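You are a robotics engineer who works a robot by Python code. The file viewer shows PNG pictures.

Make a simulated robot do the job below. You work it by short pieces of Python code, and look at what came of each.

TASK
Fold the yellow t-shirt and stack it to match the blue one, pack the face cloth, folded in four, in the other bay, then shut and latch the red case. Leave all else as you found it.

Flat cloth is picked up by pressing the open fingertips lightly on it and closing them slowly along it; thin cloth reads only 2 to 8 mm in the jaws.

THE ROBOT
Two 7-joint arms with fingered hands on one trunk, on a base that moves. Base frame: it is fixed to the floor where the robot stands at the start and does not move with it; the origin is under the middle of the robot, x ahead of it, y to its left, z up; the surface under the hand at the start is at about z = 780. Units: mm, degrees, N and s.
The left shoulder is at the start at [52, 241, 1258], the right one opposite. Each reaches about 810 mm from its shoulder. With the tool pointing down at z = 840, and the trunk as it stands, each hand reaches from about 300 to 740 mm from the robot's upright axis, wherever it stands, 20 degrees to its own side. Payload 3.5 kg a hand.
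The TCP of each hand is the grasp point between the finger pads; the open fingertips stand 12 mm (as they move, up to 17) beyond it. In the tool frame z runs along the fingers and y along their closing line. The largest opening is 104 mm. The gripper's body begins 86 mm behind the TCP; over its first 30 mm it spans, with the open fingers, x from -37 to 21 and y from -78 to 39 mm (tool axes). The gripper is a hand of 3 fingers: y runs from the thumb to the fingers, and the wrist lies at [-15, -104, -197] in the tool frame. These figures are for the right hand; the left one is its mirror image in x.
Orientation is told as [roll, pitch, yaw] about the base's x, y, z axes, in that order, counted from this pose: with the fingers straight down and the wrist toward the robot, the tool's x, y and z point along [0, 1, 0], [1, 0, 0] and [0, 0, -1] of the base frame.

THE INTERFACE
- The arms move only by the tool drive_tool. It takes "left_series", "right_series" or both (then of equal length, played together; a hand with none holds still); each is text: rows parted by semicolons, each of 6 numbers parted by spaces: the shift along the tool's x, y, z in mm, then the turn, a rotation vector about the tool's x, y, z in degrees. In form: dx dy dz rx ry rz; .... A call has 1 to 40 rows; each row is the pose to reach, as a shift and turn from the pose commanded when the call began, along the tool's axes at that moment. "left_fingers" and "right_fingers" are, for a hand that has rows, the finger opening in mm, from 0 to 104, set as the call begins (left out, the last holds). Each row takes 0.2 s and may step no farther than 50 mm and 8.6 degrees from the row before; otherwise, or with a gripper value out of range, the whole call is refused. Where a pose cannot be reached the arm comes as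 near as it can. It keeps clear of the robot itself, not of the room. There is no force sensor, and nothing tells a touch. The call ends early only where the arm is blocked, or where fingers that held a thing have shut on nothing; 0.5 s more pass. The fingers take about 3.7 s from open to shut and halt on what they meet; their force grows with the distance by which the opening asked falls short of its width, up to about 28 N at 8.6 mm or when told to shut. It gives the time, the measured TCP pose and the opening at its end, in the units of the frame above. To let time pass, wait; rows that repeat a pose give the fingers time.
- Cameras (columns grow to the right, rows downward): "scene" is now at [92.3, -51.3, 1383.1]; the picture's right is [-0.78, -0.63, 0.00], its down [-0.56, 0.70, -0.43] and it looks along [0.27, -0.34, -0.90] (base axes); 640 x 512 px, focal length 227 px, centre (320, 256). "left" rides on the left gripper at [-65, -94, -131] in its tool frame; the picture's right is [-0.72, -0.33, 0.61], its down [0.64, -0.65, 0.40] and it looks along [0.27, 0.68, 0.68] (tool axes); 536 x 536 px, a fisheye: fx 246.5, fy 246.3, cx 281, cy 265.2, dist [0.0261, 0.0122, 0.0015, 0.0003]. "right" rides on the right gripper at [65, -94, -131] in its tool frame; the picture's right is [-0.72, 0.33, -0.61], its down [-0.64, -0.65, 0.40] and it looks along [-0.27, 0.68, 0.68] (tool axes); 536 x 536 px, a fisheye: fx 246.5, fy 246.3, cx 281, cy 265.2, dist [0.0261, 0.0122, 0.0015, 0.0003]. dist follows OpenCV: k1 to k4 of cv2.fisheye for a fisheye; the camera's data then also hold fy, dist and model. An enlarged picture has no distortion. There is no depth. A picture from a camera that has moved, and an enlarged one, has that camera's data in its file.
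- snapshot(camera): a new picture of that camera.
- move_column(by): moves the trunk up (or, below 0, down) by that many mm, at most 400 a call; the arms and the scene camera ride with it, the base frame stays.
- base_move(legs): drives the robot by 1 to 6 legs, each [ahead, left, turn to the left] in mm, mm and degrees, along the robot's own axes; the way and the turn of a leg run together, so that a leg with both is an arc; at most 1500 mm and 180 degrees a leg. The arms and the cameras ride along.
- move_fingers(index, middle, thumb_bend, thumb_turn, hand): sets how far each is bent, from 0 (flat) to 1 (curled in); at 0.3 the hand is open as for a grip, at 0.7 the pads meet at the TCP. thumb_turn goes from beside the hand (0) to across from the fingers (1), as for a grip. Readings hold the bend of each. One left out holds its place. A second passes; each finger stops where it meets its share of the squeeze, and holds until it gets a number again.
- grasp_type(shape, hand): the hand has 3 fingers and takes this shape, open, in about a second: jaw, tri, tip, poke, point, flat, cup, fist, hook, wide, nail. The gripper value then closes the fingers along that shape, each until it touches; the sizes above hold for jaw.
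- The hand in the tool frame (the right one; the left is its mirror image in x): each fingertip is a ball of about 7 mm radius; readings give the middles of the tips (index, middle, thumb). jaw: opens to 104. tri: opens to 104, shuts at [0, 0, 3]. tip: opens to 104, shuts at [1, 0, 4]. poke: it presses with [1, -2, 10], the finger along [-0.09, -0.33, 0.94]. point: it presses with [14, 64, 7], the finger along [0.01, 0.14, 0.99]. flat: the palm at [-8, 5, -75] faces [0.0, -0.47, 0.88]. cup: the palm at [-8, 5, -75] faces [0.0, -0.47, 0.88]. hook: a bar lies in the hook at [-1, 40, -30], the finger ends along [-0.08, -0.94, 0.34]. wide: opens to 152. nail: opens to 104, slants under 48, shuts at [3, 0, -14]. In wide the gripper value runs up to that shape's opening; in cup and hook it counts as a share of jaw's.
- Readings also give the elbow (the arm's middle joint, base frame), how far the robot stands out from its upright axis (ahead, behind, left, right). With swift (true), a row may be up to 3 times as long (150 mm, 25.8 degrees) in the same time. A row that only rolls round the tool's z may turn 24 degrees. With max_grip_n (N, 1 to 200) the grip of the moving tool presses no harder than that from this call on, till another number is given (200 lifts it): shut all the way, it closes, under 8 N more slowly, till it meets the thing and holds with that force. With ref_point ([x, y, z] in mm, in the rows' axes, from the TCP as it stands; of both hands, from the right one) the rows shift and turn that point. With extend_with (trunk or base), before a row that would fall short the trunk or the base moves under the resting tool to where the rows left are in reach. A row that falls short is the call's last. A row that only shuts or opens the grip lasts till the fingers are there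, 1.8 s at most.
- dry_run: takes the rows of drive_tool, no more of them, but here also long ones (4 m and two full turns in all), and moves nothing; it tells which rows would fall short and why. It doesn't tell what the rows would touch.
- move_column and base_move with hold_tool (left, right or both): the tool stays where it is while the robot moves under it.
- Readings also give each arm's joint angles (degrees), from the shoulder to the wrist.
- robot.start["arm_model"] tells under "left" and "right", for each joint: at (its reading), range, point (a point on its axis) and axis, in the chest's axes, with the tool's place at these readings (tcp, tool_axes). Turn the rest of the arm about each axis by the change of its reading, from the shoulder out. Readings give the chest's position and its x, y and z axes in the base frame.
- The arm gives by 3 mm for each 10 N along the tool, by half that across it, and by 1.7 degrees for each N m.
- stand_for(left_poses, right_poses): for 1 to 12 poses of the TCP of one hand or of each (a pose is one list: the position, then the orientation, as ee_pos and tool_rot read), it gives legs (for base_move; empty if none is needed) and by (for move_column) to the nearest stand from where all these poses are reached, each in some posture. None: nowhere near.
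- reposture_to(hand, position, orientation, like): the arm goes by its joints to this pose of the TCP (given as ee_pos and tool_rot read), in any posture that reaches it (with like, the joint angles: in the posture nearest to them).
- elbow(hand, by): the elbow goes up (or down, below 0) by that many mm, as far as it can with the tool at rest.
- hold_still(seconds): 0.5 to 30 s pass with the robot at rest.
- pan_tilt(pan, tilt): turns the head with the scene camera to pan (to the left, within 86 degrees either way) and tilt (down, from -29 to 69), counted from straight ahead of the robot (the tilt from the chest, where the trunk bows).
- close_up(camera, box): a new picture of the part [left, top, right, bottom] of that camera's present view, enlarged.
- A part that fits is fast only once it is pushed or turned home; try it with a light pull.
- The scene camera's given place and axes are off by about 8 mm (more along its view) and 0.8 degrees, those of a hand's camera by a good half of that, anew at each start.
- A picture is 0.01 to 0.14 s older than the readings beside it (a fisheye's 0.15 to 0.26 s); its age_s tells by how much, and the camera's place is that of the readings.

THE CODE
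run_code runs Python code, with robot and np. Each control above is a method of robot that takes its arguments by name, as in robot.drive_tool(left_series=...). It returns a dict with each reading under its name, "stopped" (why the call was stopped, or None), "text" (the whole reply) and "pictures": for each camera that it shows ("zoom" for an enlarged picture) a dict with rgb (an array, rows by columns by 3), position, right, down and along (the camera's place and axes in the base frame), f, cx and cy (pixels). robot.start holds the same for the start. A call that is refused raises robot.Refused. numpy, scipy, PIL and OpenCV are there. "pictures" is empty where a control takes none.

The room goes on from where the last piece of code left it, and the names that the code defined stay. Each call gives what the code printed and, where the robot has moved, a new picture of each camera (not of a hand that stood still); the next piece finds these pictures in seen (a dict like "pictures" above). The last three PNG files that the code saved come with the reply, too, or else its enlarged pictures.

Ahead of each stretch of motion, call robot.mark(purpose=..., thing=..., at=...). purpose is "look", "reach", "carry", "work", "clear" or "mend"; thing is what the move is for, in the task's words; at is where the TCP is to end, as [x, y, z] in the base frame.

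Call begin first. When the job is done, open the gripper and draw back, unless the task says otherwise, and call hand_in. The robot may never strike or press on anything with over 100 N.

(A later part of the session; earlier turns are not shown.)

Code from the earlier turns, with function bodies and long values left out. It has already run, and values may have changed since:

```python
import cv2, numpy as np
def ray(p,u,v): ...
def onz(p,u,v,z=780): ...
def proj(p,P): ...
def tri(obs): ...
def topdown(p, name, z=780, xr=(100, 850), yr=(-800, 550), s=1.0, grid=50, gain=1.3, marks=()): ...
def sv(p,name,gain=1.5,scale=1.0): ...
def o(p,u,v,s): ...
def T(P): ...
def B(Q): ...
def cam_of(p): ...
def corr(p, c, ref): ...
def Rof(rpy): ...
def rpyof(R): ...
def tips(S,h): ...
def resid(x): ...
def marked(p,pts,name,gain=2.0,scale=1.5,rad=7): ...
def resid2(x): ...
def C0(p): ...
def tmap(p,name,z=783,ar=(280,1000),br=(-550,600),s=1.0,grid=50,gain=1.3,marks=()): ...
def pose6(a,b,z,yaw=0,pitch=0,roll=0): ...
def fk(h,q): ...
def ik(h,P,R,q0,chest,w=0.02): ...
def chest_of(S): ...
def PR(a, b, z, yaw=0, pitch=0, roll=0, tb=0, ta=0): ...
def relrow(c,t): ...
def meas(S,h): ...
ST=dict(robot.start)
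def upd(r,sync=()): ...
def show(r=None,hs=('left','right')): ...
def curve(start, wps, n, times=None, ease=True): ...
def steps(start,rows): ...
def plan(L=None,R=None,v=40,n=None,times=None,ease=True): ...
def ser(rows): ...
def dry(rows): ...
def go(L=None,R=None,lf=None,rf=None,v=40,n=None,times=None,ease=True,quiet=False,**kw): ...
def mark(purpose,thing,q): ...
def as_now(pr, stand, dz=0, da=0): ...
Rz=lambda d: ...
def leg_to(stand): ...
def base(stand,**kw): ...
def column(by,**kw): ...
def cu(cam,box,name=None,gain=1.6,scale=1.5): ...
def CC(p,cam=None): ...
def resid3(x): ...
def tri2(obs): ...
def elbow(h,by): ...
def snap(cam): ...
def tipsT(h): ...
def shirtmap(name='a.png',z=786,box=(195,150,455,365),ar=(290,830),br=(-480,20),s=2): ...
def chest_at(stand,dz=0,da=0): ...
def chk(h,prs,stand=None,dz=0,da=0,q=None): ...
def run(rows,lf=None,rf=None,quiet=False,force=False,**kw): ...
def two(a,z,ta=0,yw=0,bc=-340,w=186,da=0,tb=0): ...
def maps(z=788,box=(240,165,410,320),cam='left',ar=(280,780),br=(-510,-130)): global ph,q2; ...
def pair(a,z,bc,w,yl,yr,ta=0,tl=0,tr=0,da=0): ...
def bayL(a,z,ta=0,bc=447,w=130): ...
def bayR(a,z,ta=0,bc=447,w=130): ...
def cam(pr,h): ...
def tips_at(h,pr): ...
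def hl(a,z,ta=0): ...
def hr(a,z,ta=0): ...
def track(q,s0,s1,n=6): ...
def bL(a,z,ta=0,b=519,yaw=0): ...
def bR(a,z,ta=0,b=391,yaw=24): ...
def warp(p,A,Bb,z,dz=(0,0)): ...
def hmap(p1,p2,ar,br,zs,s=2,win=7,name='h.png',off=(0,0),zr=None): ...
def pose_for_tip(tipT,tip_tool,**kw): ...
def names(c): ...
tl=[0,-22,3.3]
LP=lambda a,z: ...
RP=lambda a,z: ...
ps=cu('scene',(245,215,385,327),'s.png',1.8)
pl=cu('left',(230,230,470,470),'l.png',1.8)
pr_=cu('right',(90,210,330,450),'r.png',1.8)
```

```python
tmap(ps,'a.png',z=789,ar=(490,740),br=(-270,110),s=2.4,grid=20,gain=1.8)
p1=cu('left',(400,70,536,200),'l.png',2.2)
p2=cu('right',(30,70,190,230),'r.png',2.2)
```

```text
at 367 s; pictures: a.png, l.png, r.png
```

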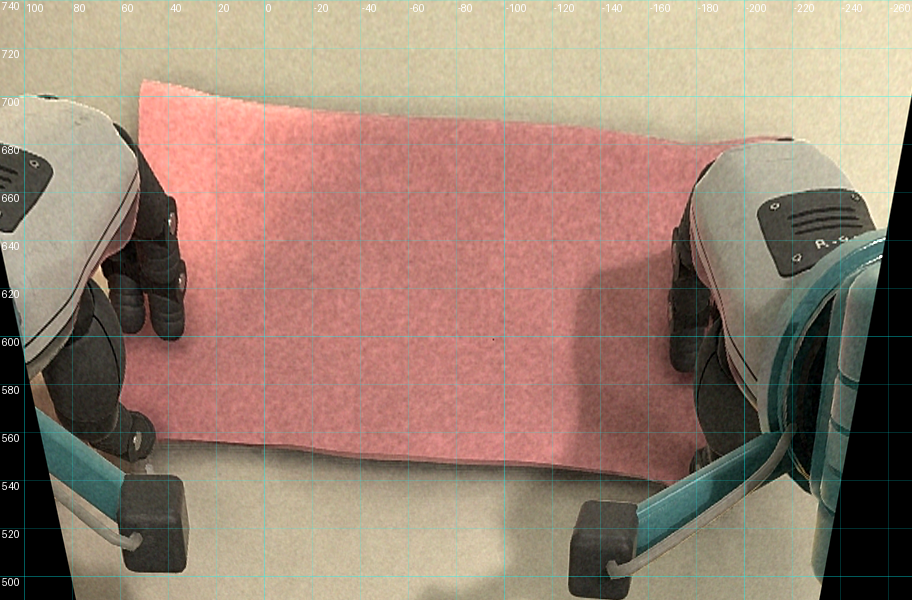

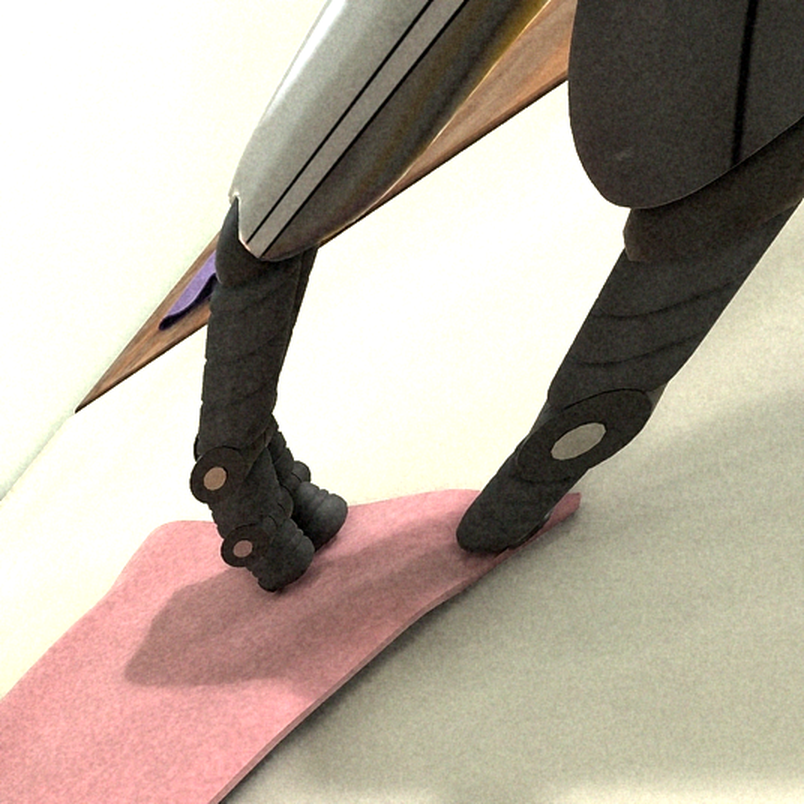

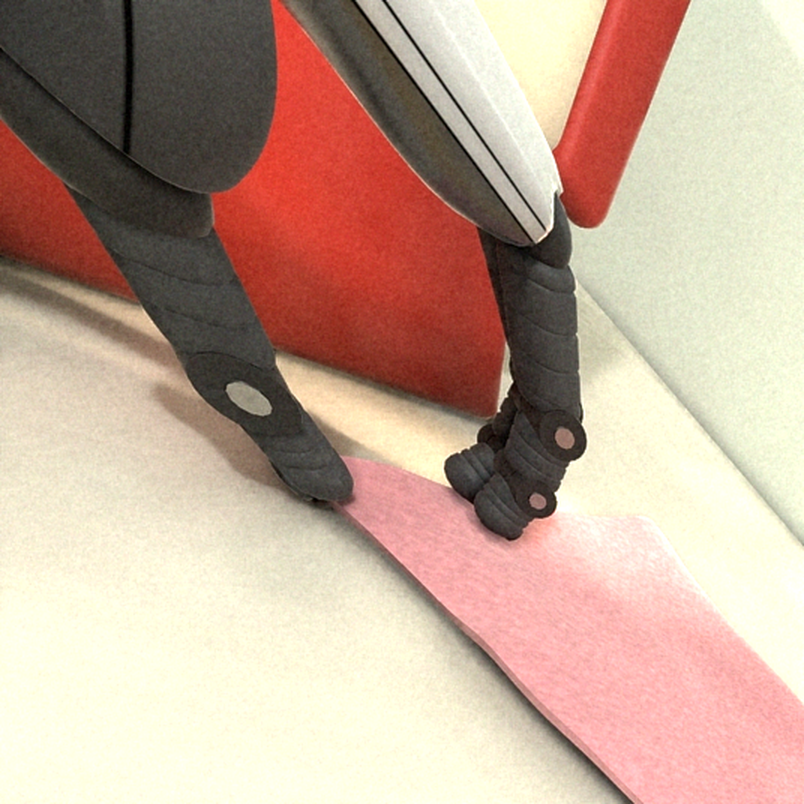

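```python
mark('mend','face cloth',(577,-66,815))
t15=[0,-14.5,3.3]
L=pose_for_tip((555.5,52,790.3),t15,yaw=-10,pitch=-8); R=pose_for_tip((539,-184,790.3),t15,yaw=5,pitch=-8)
go(L=[L],R=[R],lf=15,rf=15,n=4,ease=False)
print(tipsT('left'),tipsT('right'))
def shifted(pr,d): return (pr[0]+B(np.array(d,float))-B(np.zeros(3)),pr[1])
L=shifted(L,(6,-1,0.8)); R=shifted(R,(6,0.5,0.8))
go(L=[L],R=[R],lf=0,rf=0,n=5,ease=False,quiet=True)
print(ST['left_fingertips'],ST['right_fingertips'])
L2=shifted(L,(8,0,22)); R2=shifted(R,(8,0,22))
go(L=[L2],R=[R2],n=4)
print(ST['left_fingertips'],ST['right_fingertips'])
ps=cu('scene',(245,215,385,327),'s.png',1.8)
p1=cu('left',(400,70,536,200),'l.png',2.2)
p2=cu('right',(30,70,190,230),'r.png',2.2)
```

```text
left tcp [569.3  49.6 795.9] err [0.2 0.1 0.3] rpyT [ -0.1  -8.2 -10.1] w 13.3 elbow [312.9 327.4 911. ] q [45, 40, -53, 126, 15, -80, 54]
right tcp [ 552.6 -182.1  796.1] err [-0.3  0.7  0.5] rpyT [-0.2 -8.1  4.9] w 12.9 elbow [ 406.4 -484.5 1014. ] q [81, 36, -97, 126, 20, -84, 91]
t 368.2 base [ 69.8 -86.6] 0.0 chest [ 145.6  -87.7 1114.3] travel [-208.0, 546.0]
[[578.4  41.8 795.6]
 [579.7  58.9 796.2]
 [562.8  49.9 795.3]] [[ 561.1 -175.2  794.7]
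 [ 564.6 -192.1  795.5]
 [ 544.1 -180.7  793.4]]
[[-5.8, 8.9, 3.8], [11.4, 4.2, 2.4], [-2.8, -5.4, 1.2]] [[5.4, 6.6, 3.1], [-10.3, 3.7, 1.7], [2.2, -7.1, 1.8]]
left tcp [583.4  49.  818.2] err [ 0.2  0.4 -0.2] rpyT [ -0.   -8.1 -10.1] w 0.3 elbow [328.2 321.5 918. ] q [48, 38, -52, 125, 19, -83, 52]
right tcp [ 566.9 -182.   818.2] err [ 0.1  0.3 -0.2] rpyT [-0.2 -7.9  4.8] w 1.0 elbow [ 410.5 -484.4 1025. ] q [84, 36, -94, 125, 24, -84, 89]
t 370.9 base [ 69.8 -86.6] 0.0 chest [ 145.8  -87.8 1114.2] travel [-208.0, 546.0]
[[-5.8, 8.9, 3.8], [10.0, 2.0, 1.9], [-2.0, -5.0, 2.2]] [[6.3, 6.7, 3.9], [-10.7, 2.6, 1.6], [2.2, -7.1, 1.8]]
at 371 s; pictures: scene, right, left, s.png, l.png, r.png
```

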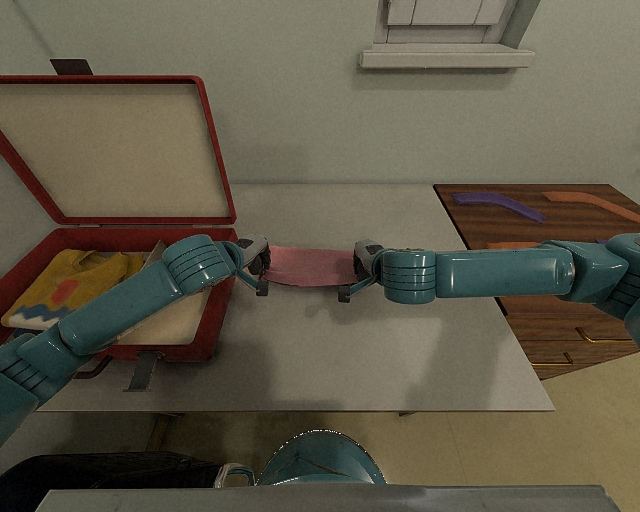

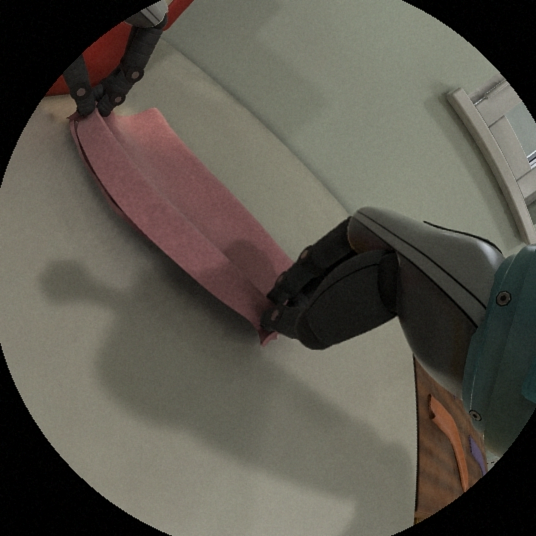

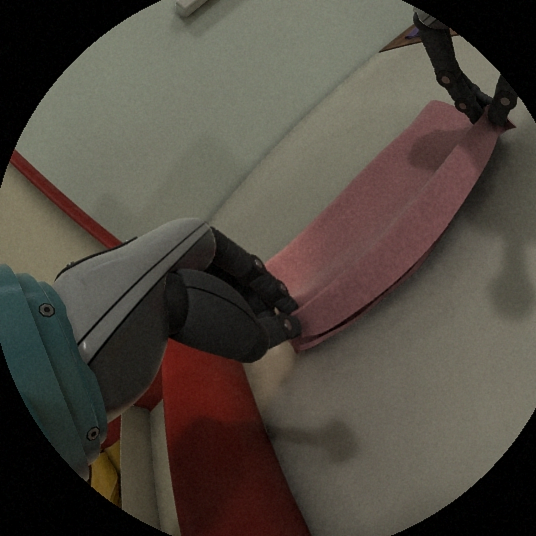

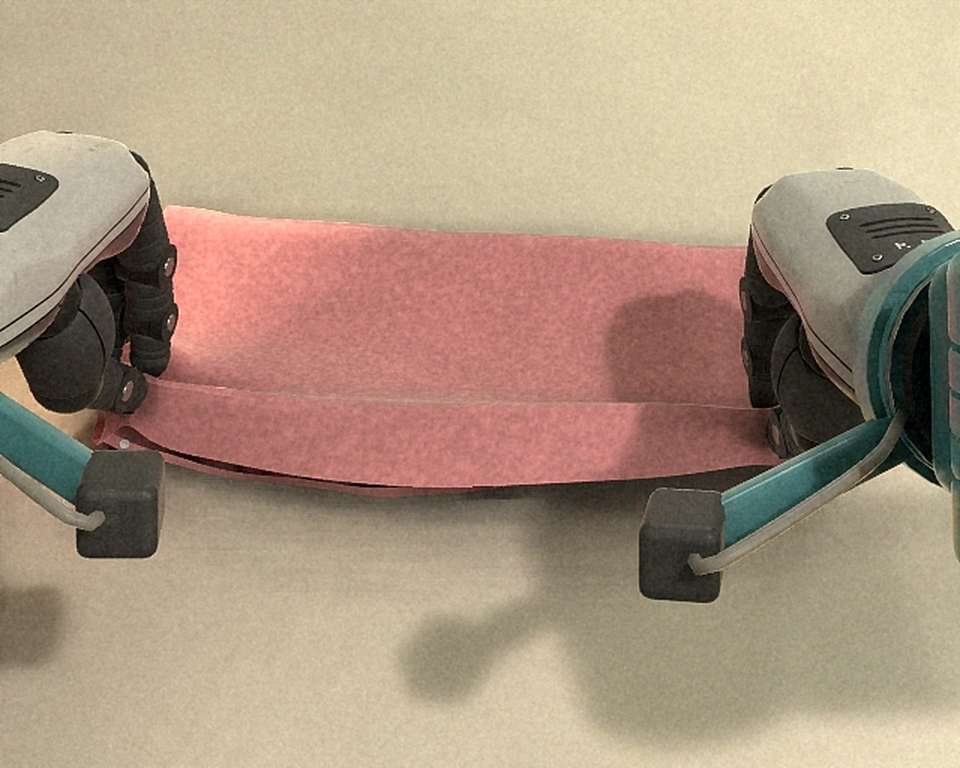

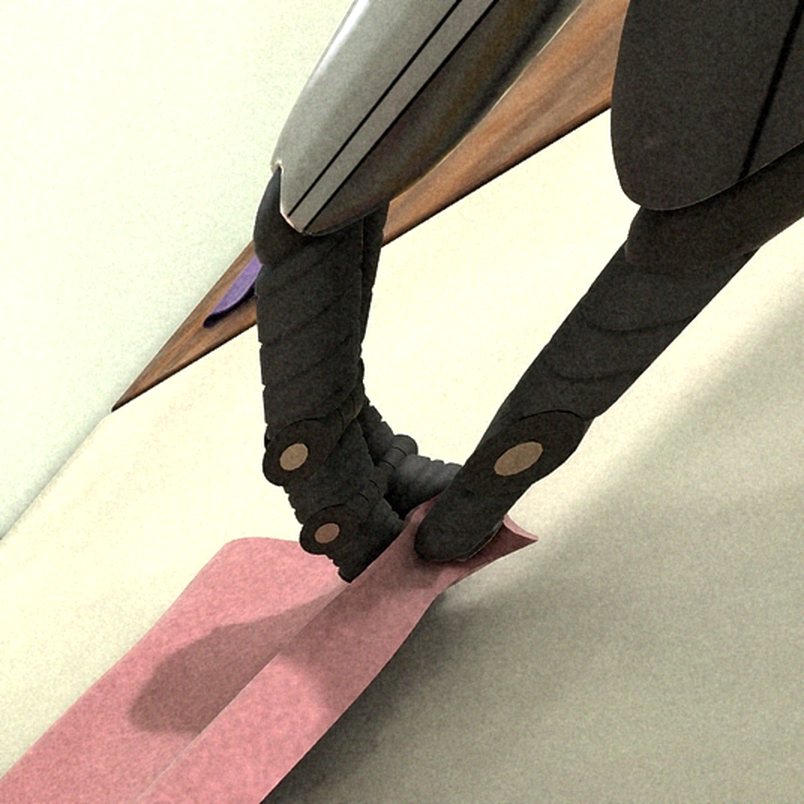

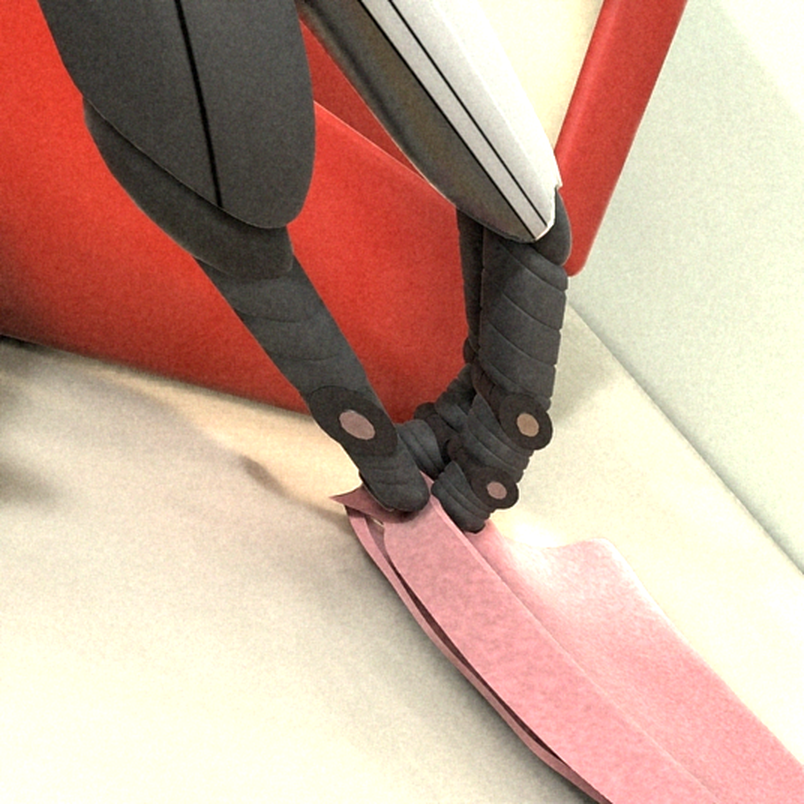

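```python
q1=cu('left',(270,290,370,390),'l.png',2.2)
q3=cu('right',(215,280,315,380),'r.png',2.2)
q4=cu('scene',(252,255,302,295),'s.png',2.0)
```

```text
at 371 s; pictures: l.png, r.png, s.png
```

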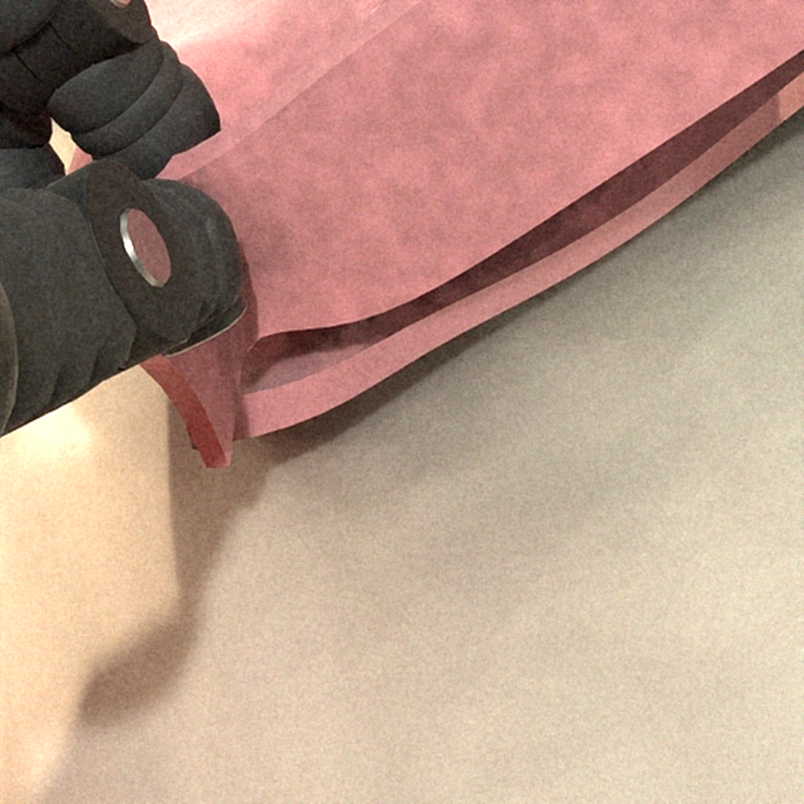

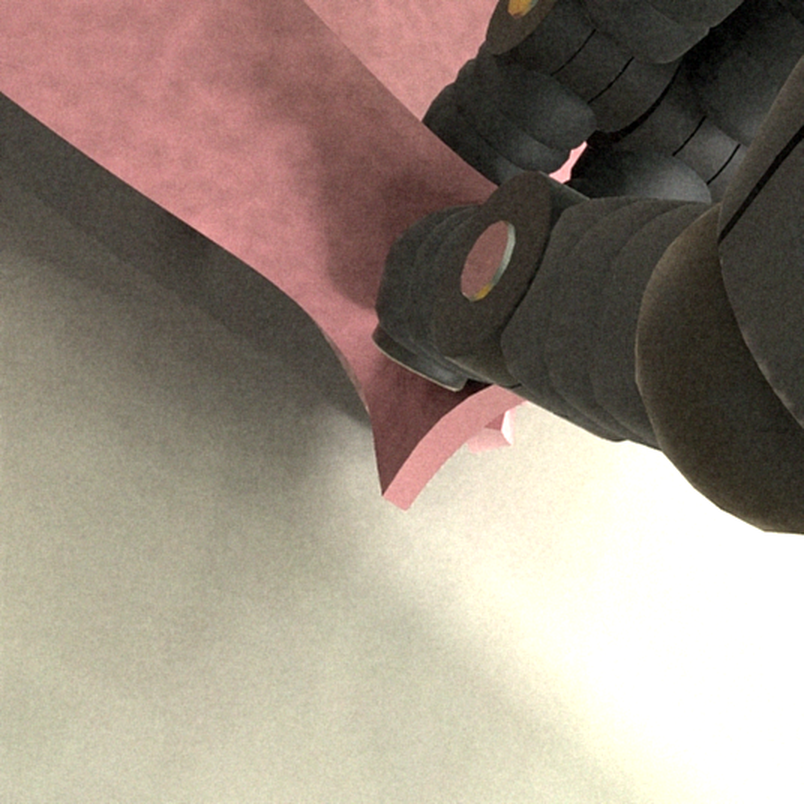

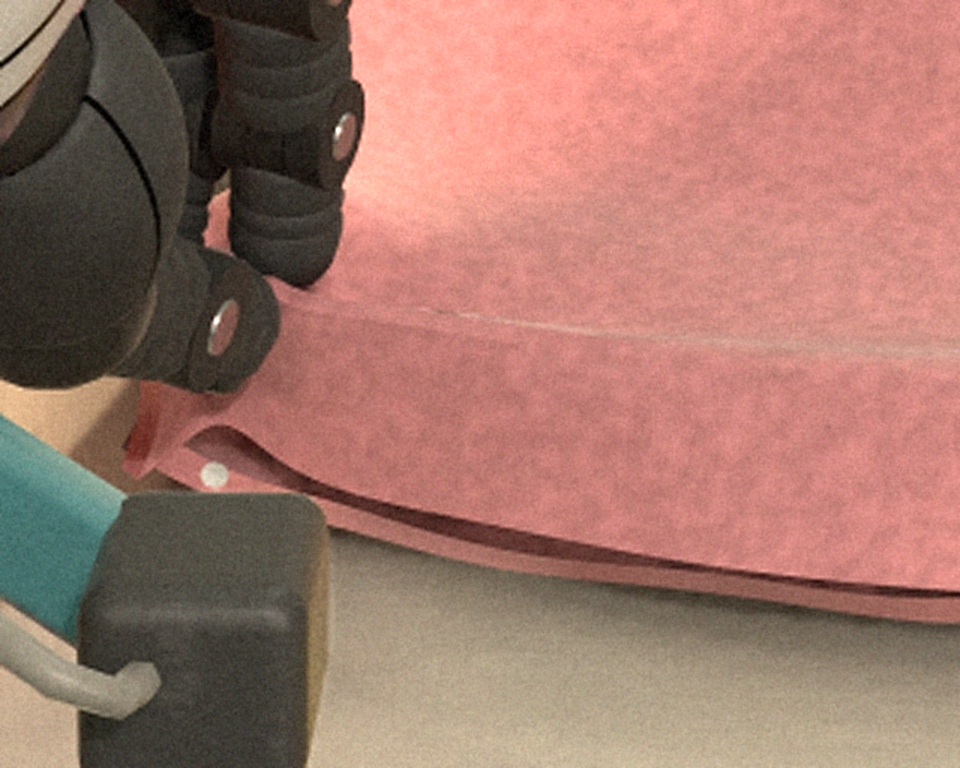

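```python
print('L top',tri2([o(q1,228,462,1.5),o(p2,331,497,1.5),o(q4,140,475,1.5)]))
print('L low',tri2([o(q1,195,447,1.5),o(p2,348,510,1.5)]))
print('R top',tri2([o(q3,383,494,1.5),o(p1,537,540,1.5)]))
for z in (782,790,800): print(z,'Rlow',T(onz(q3,511/1.5,444/1.5,z)),'Llow',T(onz(q1,195/1.5,447/1.5,z)),T(onz(p2,348/1.5,510/1.5,z)))
tmap(ps,'a.png',z=789,ar=(490,740),br=(-270,110),s=2.4,grid=20,gain=1.8)
```

```text
L top (array([570.5,  59.9, 795.7]), array([1.7, 0.7, 2.3]))
L low (array([581.4,  66.9, 787.4]), array([1.3, 1.3]))
R top (array([ 551.5, -190.9,  798.2]), array([0.9, 0.9]))
782 Rlow [ 579.5 -210.7  782. ] Llow [580.1  73.8 782. ] [587.   74.4 782. ]
790 Rlow [ 572.8 -206.3  790. ] Llow [573.9  70.2 790. ] [579.8  64.  790. ]
800 Rlow [ 564.4 -200.7  800. ] Llow [566.2  65.7 800. ] [570.9  50.9 800. ]
at 371 s; pictures: a.png
```

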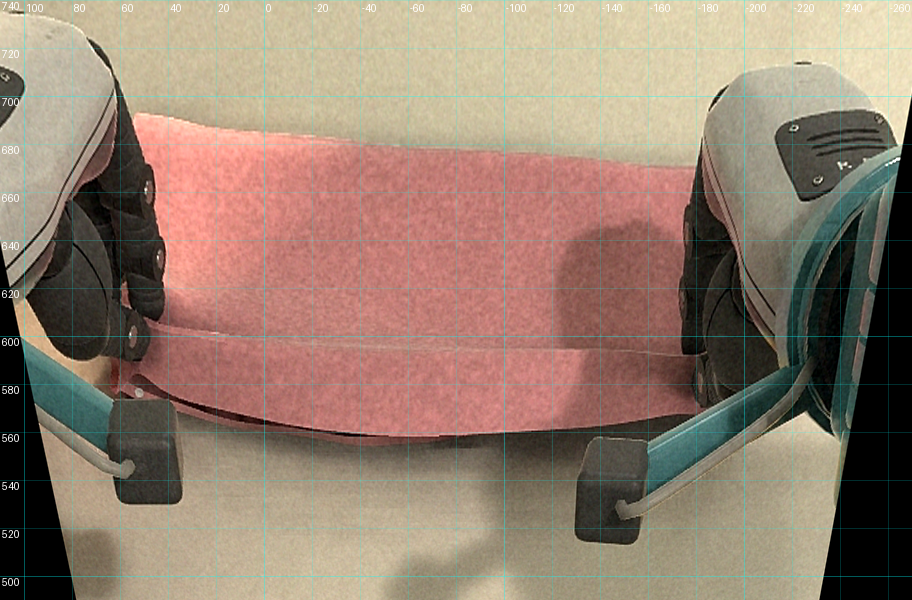

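```python
L3=shifted(L,(30,0,36)); R3=shifted(R,(30,-1,36))
go(L=[L3],R=[R3],n=4)
print(ST['left_fingertips'],ST['right_fingertips'])
ps=cu('scene',(245,215,385,327),'s.png',1.8)
p1=cu('left',(400,70,536,200),'l.png',2.2)
p2=cu('right',(30,70,190,230),'r.png',2.2)
```

```text
left tcp [605.6  48.7 832.8] err [0.4 0.1 0.4] rpyT [ -0.   -8.1 -10.1] w 0.3 elbow [342.8 314.3 925. ] q [52, 36, -50, 121, 22, -83, 50]
right tcp [ 588.4 -183.   832.2] err [-0.4  0.3 -0.2] rpyT [-0.2 -7.9  4.8] w 0.3 elbow [ 414.3 -483.2 1034. ] q [86, 36, -92, 122, 28, -82, 86]
t 372.0 base [ 69.8 -86.6] 0.0 chest [ 145.8  -87.8 1114.2] travel [-208.0, 546.0]
[[-5.8, 8.9, 3.8], [10.0, 2.0, 1.9], [-2.0, -5.0, 2.2]] [[7.3, 6.9, 4.5], [-10.0, 3.2, 2.5], [2.5, -8.2, 2.0]]
at 372 s; pictures: scene, right, left, s.png, l.png, r.png
```

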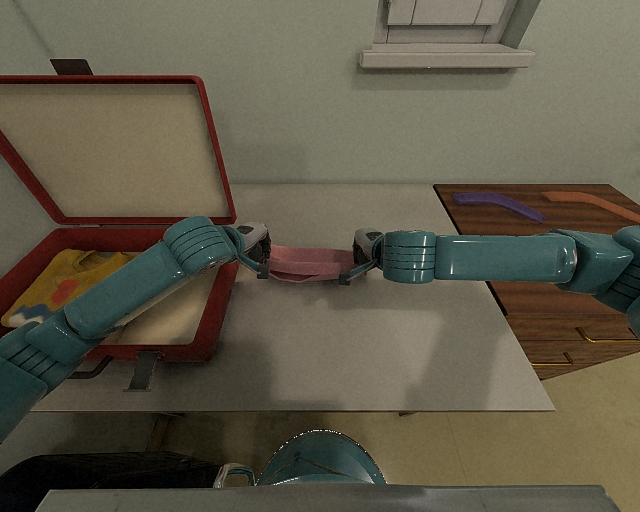

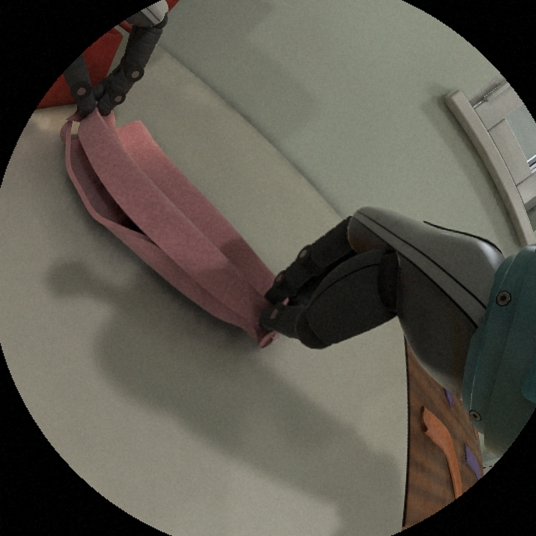

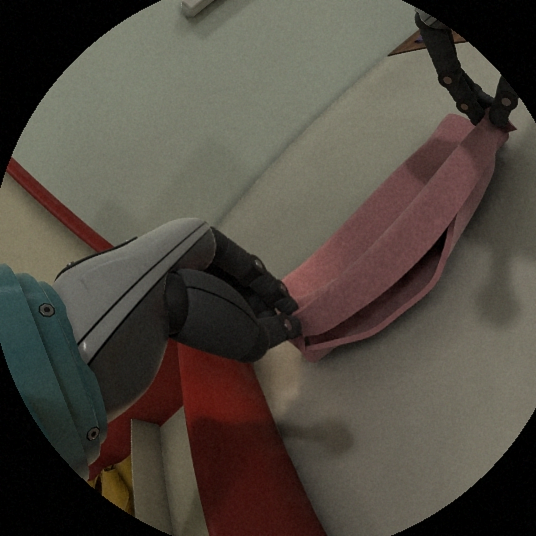

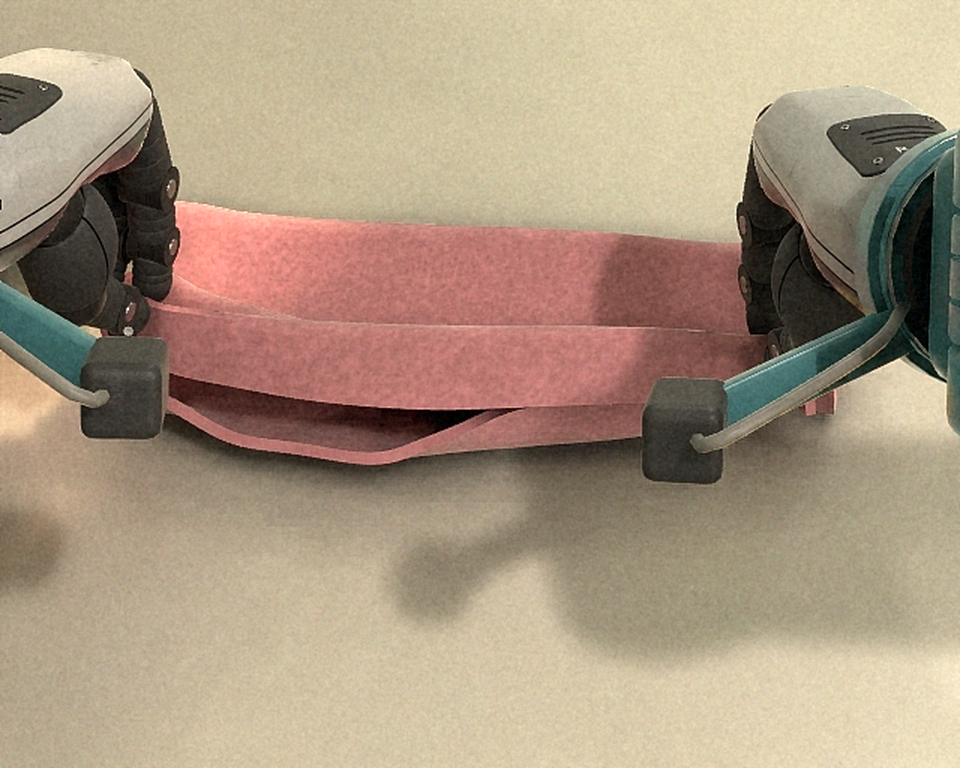

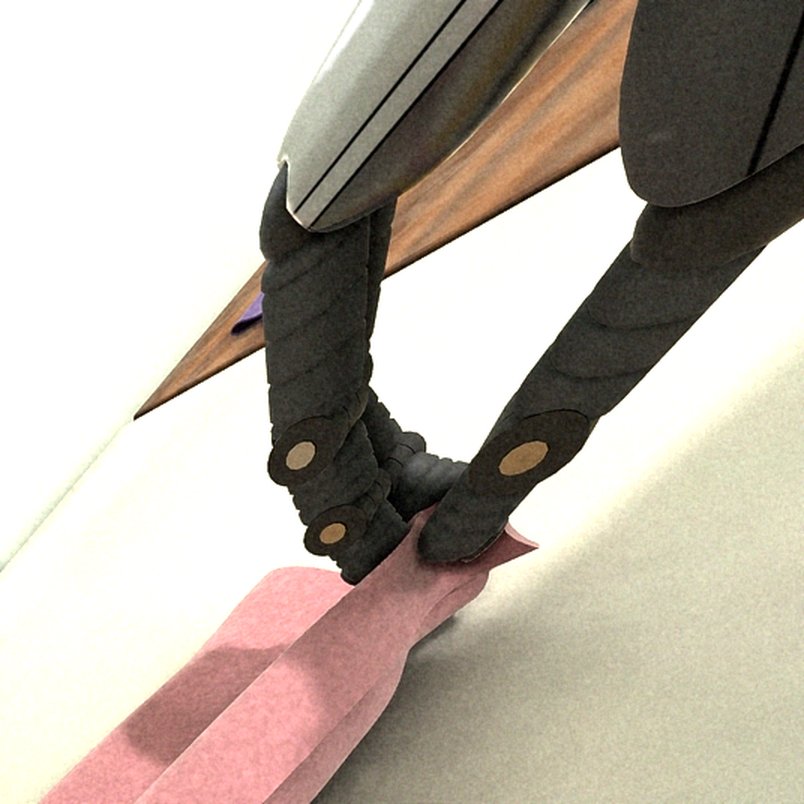

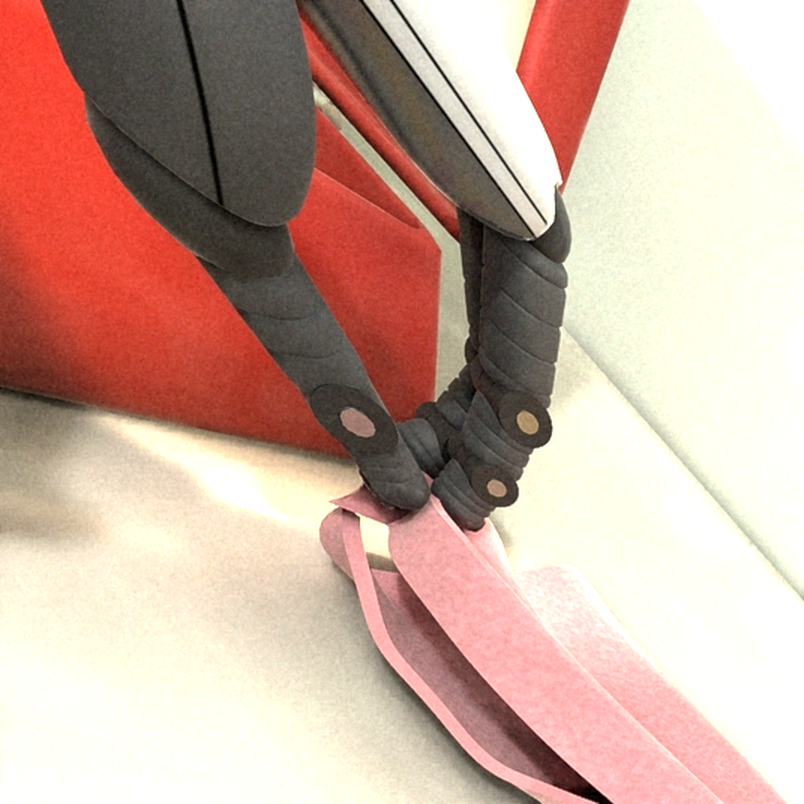

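```python
q1=cu('left',(270,295,350,375),'l.png',2.2)
q2_=cu('right',(50,95,130,175),'r.png',2.2)
q3=cu('right',(225,295,305,375),'r2.png',2.2)
```

```text
at 372 s; pictures: l.png, r.png, r2.png
```

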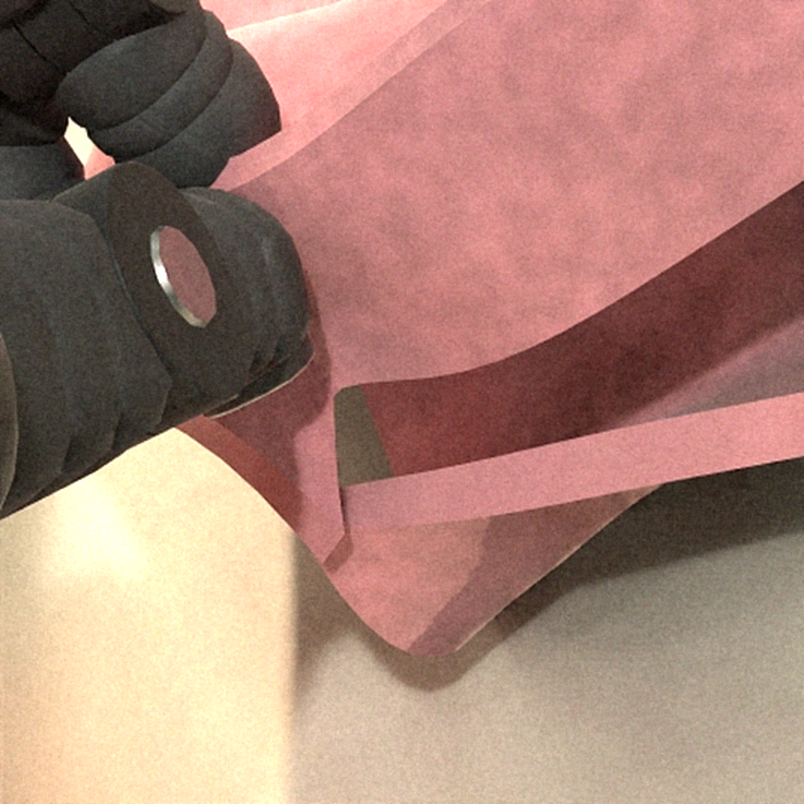

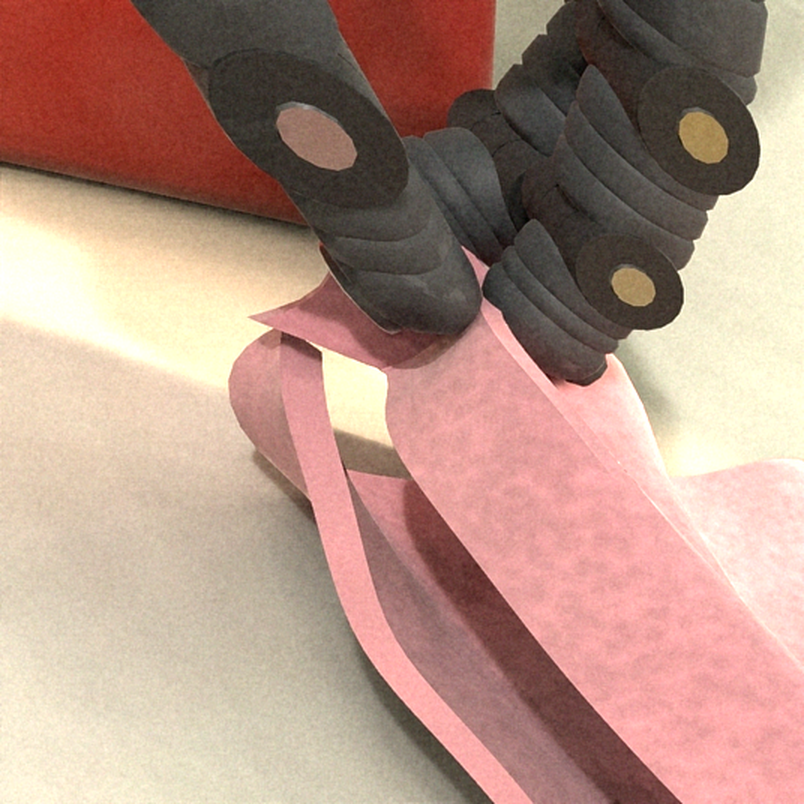

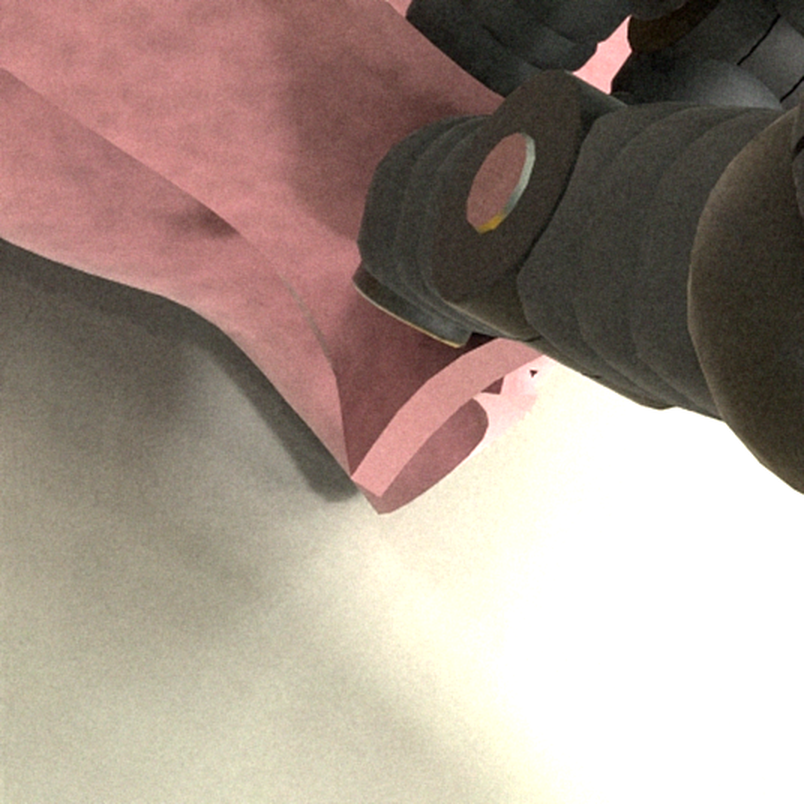

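```python
L4=shifted(L,(30,0,72)); R4=shifted(R,(30,-1,72))
go(L=[L4],R=[R4],n=3)
print(ST['left_fingertips'],ST['right_fingertips'])
ps=cu('scene',(245,215,385,327),'s.png',1.8)
p1=cu('left',(400,70,536,200),'l.png',2.2)
p2=cu('right',(30,70,190,230),'r.png',2.2)
```

```text
left tcp [605.7  48.5 868.2] err [ 0.5 -0.1 -0.2] rpyT [ -0.   -8.1 -10.1] w 0.3 elbow [357.4 314.5 940.9] q [56, 36, -49, 123, 26, -88, 50]
right tcp [ 588.5 -182.8  868. ] err [-0.4  0.5 -0.4] rpyT [-0.2 -7.9  4.8] w 0.3 elbow [ 418.  -485.3 1056. ] q [90, 36, -90, 124, 33, -85, 85]
t 373.0 base [ 69.8 -86.6] 0.0 chest [ 145.5  -87.8 1115.1] travel [-208.0, 546.0]
[[-5.8, 8.9, 3.8], [10.0, 2.0, 1.9], [-2.0, -5.0, 2.2]] [[7.3, 6.9, 4.5], [-10.0, 3.2, 2.5], [2.5, -8.2, 2.0]]
at 373 s; pictures: scene, right, left, s.png, l.png, r.png
```

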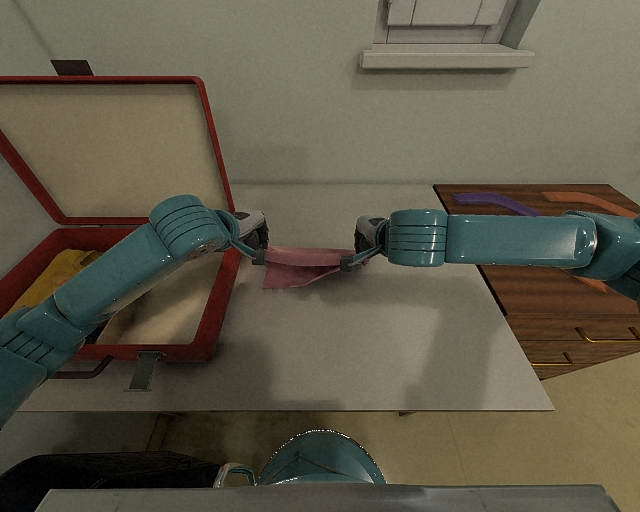

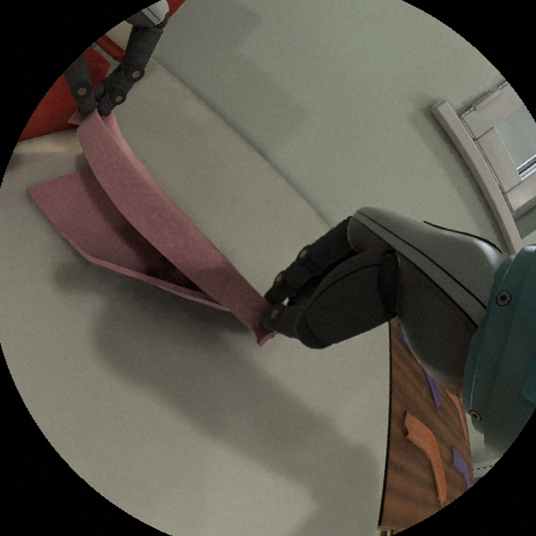

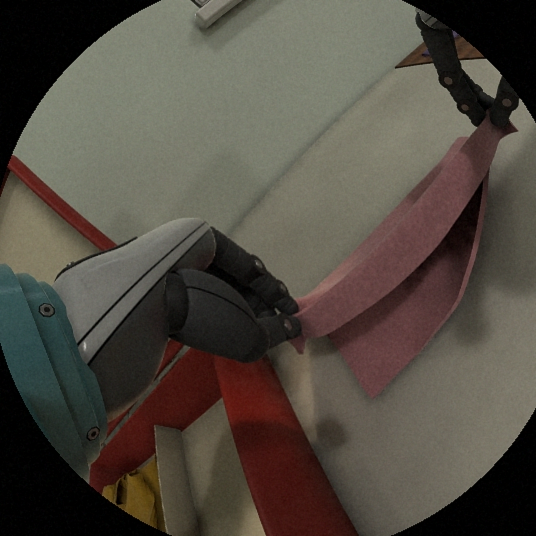

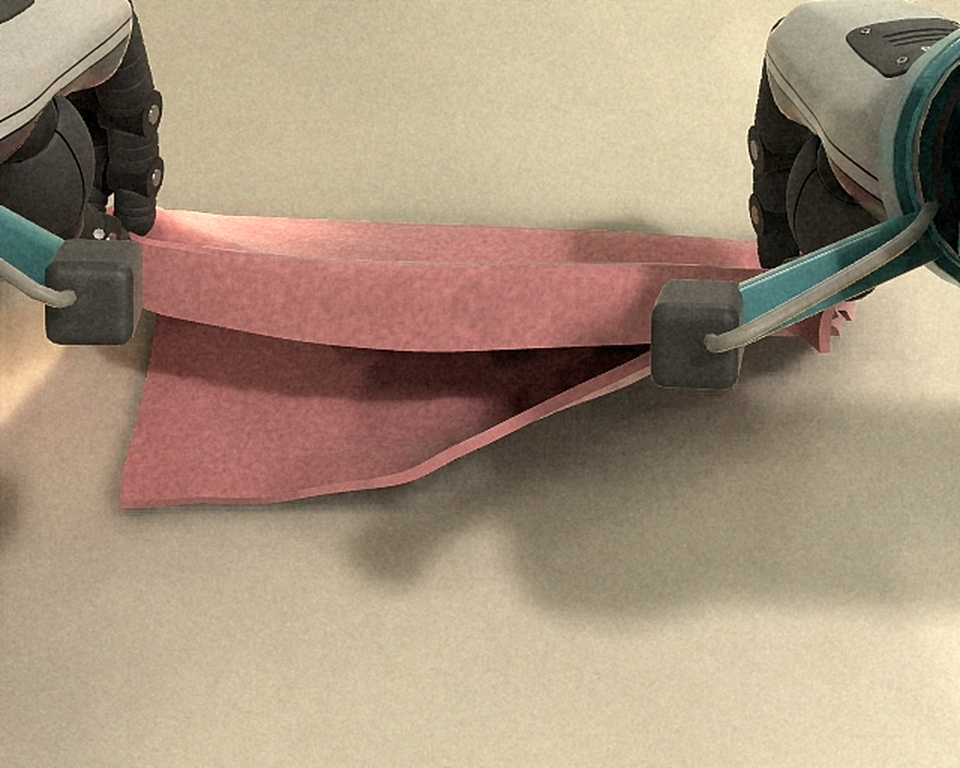

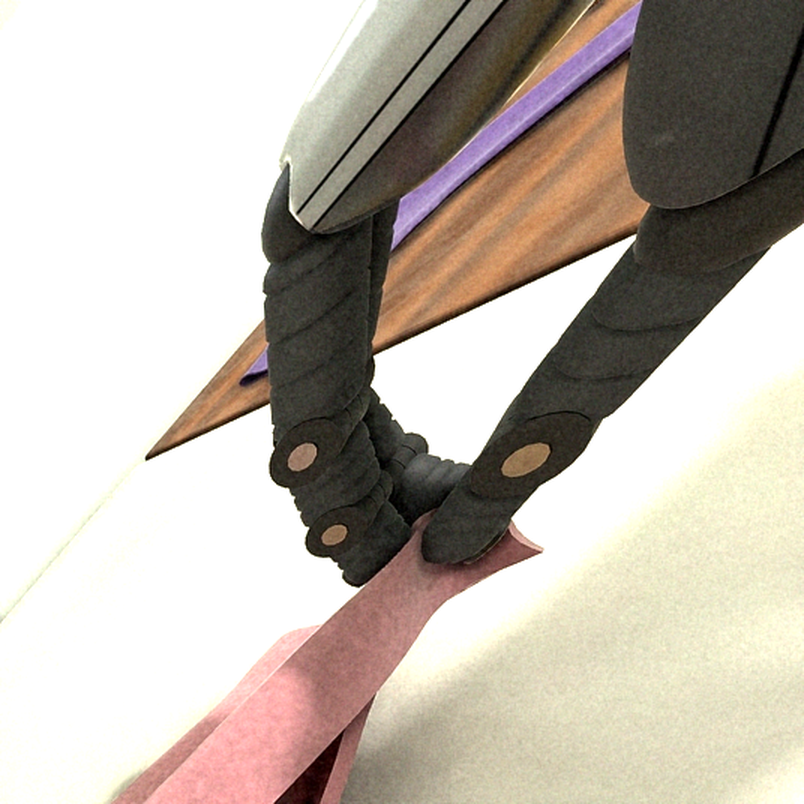

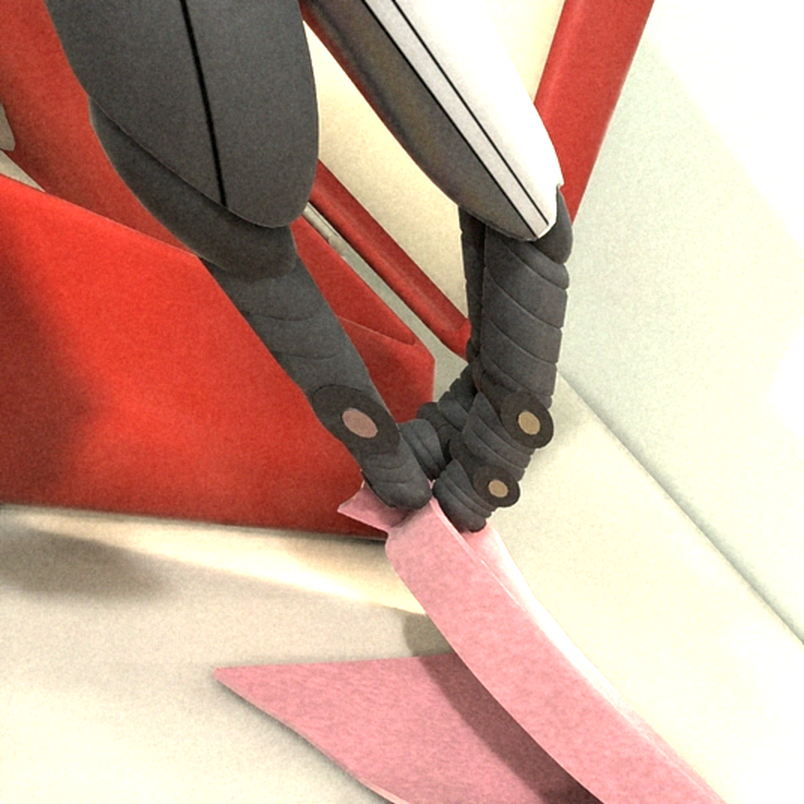

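```python
mark('clear','face cloth',(597,-67,875))
L5=shifted(L,(31,0,80)); R5=shifted(R,(33,-3,80))
go(L=[L5],R=[R5],lf=40,rf=40,n=8,ease=False)
ps=cu('scene',(245,215,385,327),'s.png',1.8)
tmap(ps,'a.png',z=788,ar=(490,740),br=(-270,110),s=2.4,grid=20,gain=1.8)
```

```text
left tcp [606.8  49.  876.2] err [ 0.6  0.5 -0.2] rpyT [ -0.   -8.1 -10.1] w 40.2 elbow [360.9 313.4 944. ] q [57, 36, -48, 123, 28, -89, 49]
right tcp [ 591.8 -185.4  875.8] err [-0.  -0.2 -0.6] rpyT [-0.2 -7.9  4.8] w 41.5 elbow [ 417.6 -487.5 1060. ] q [91, 37, -89, 124, 35, -85, 84]
t 375.0 base [ 69.8 -86.6] 0.0 chest [ 145.5  -87.8 1115.1] travel [-208.0, 546.0]
at 375 s; pictures: scene, right, left, s.png, a.png
```

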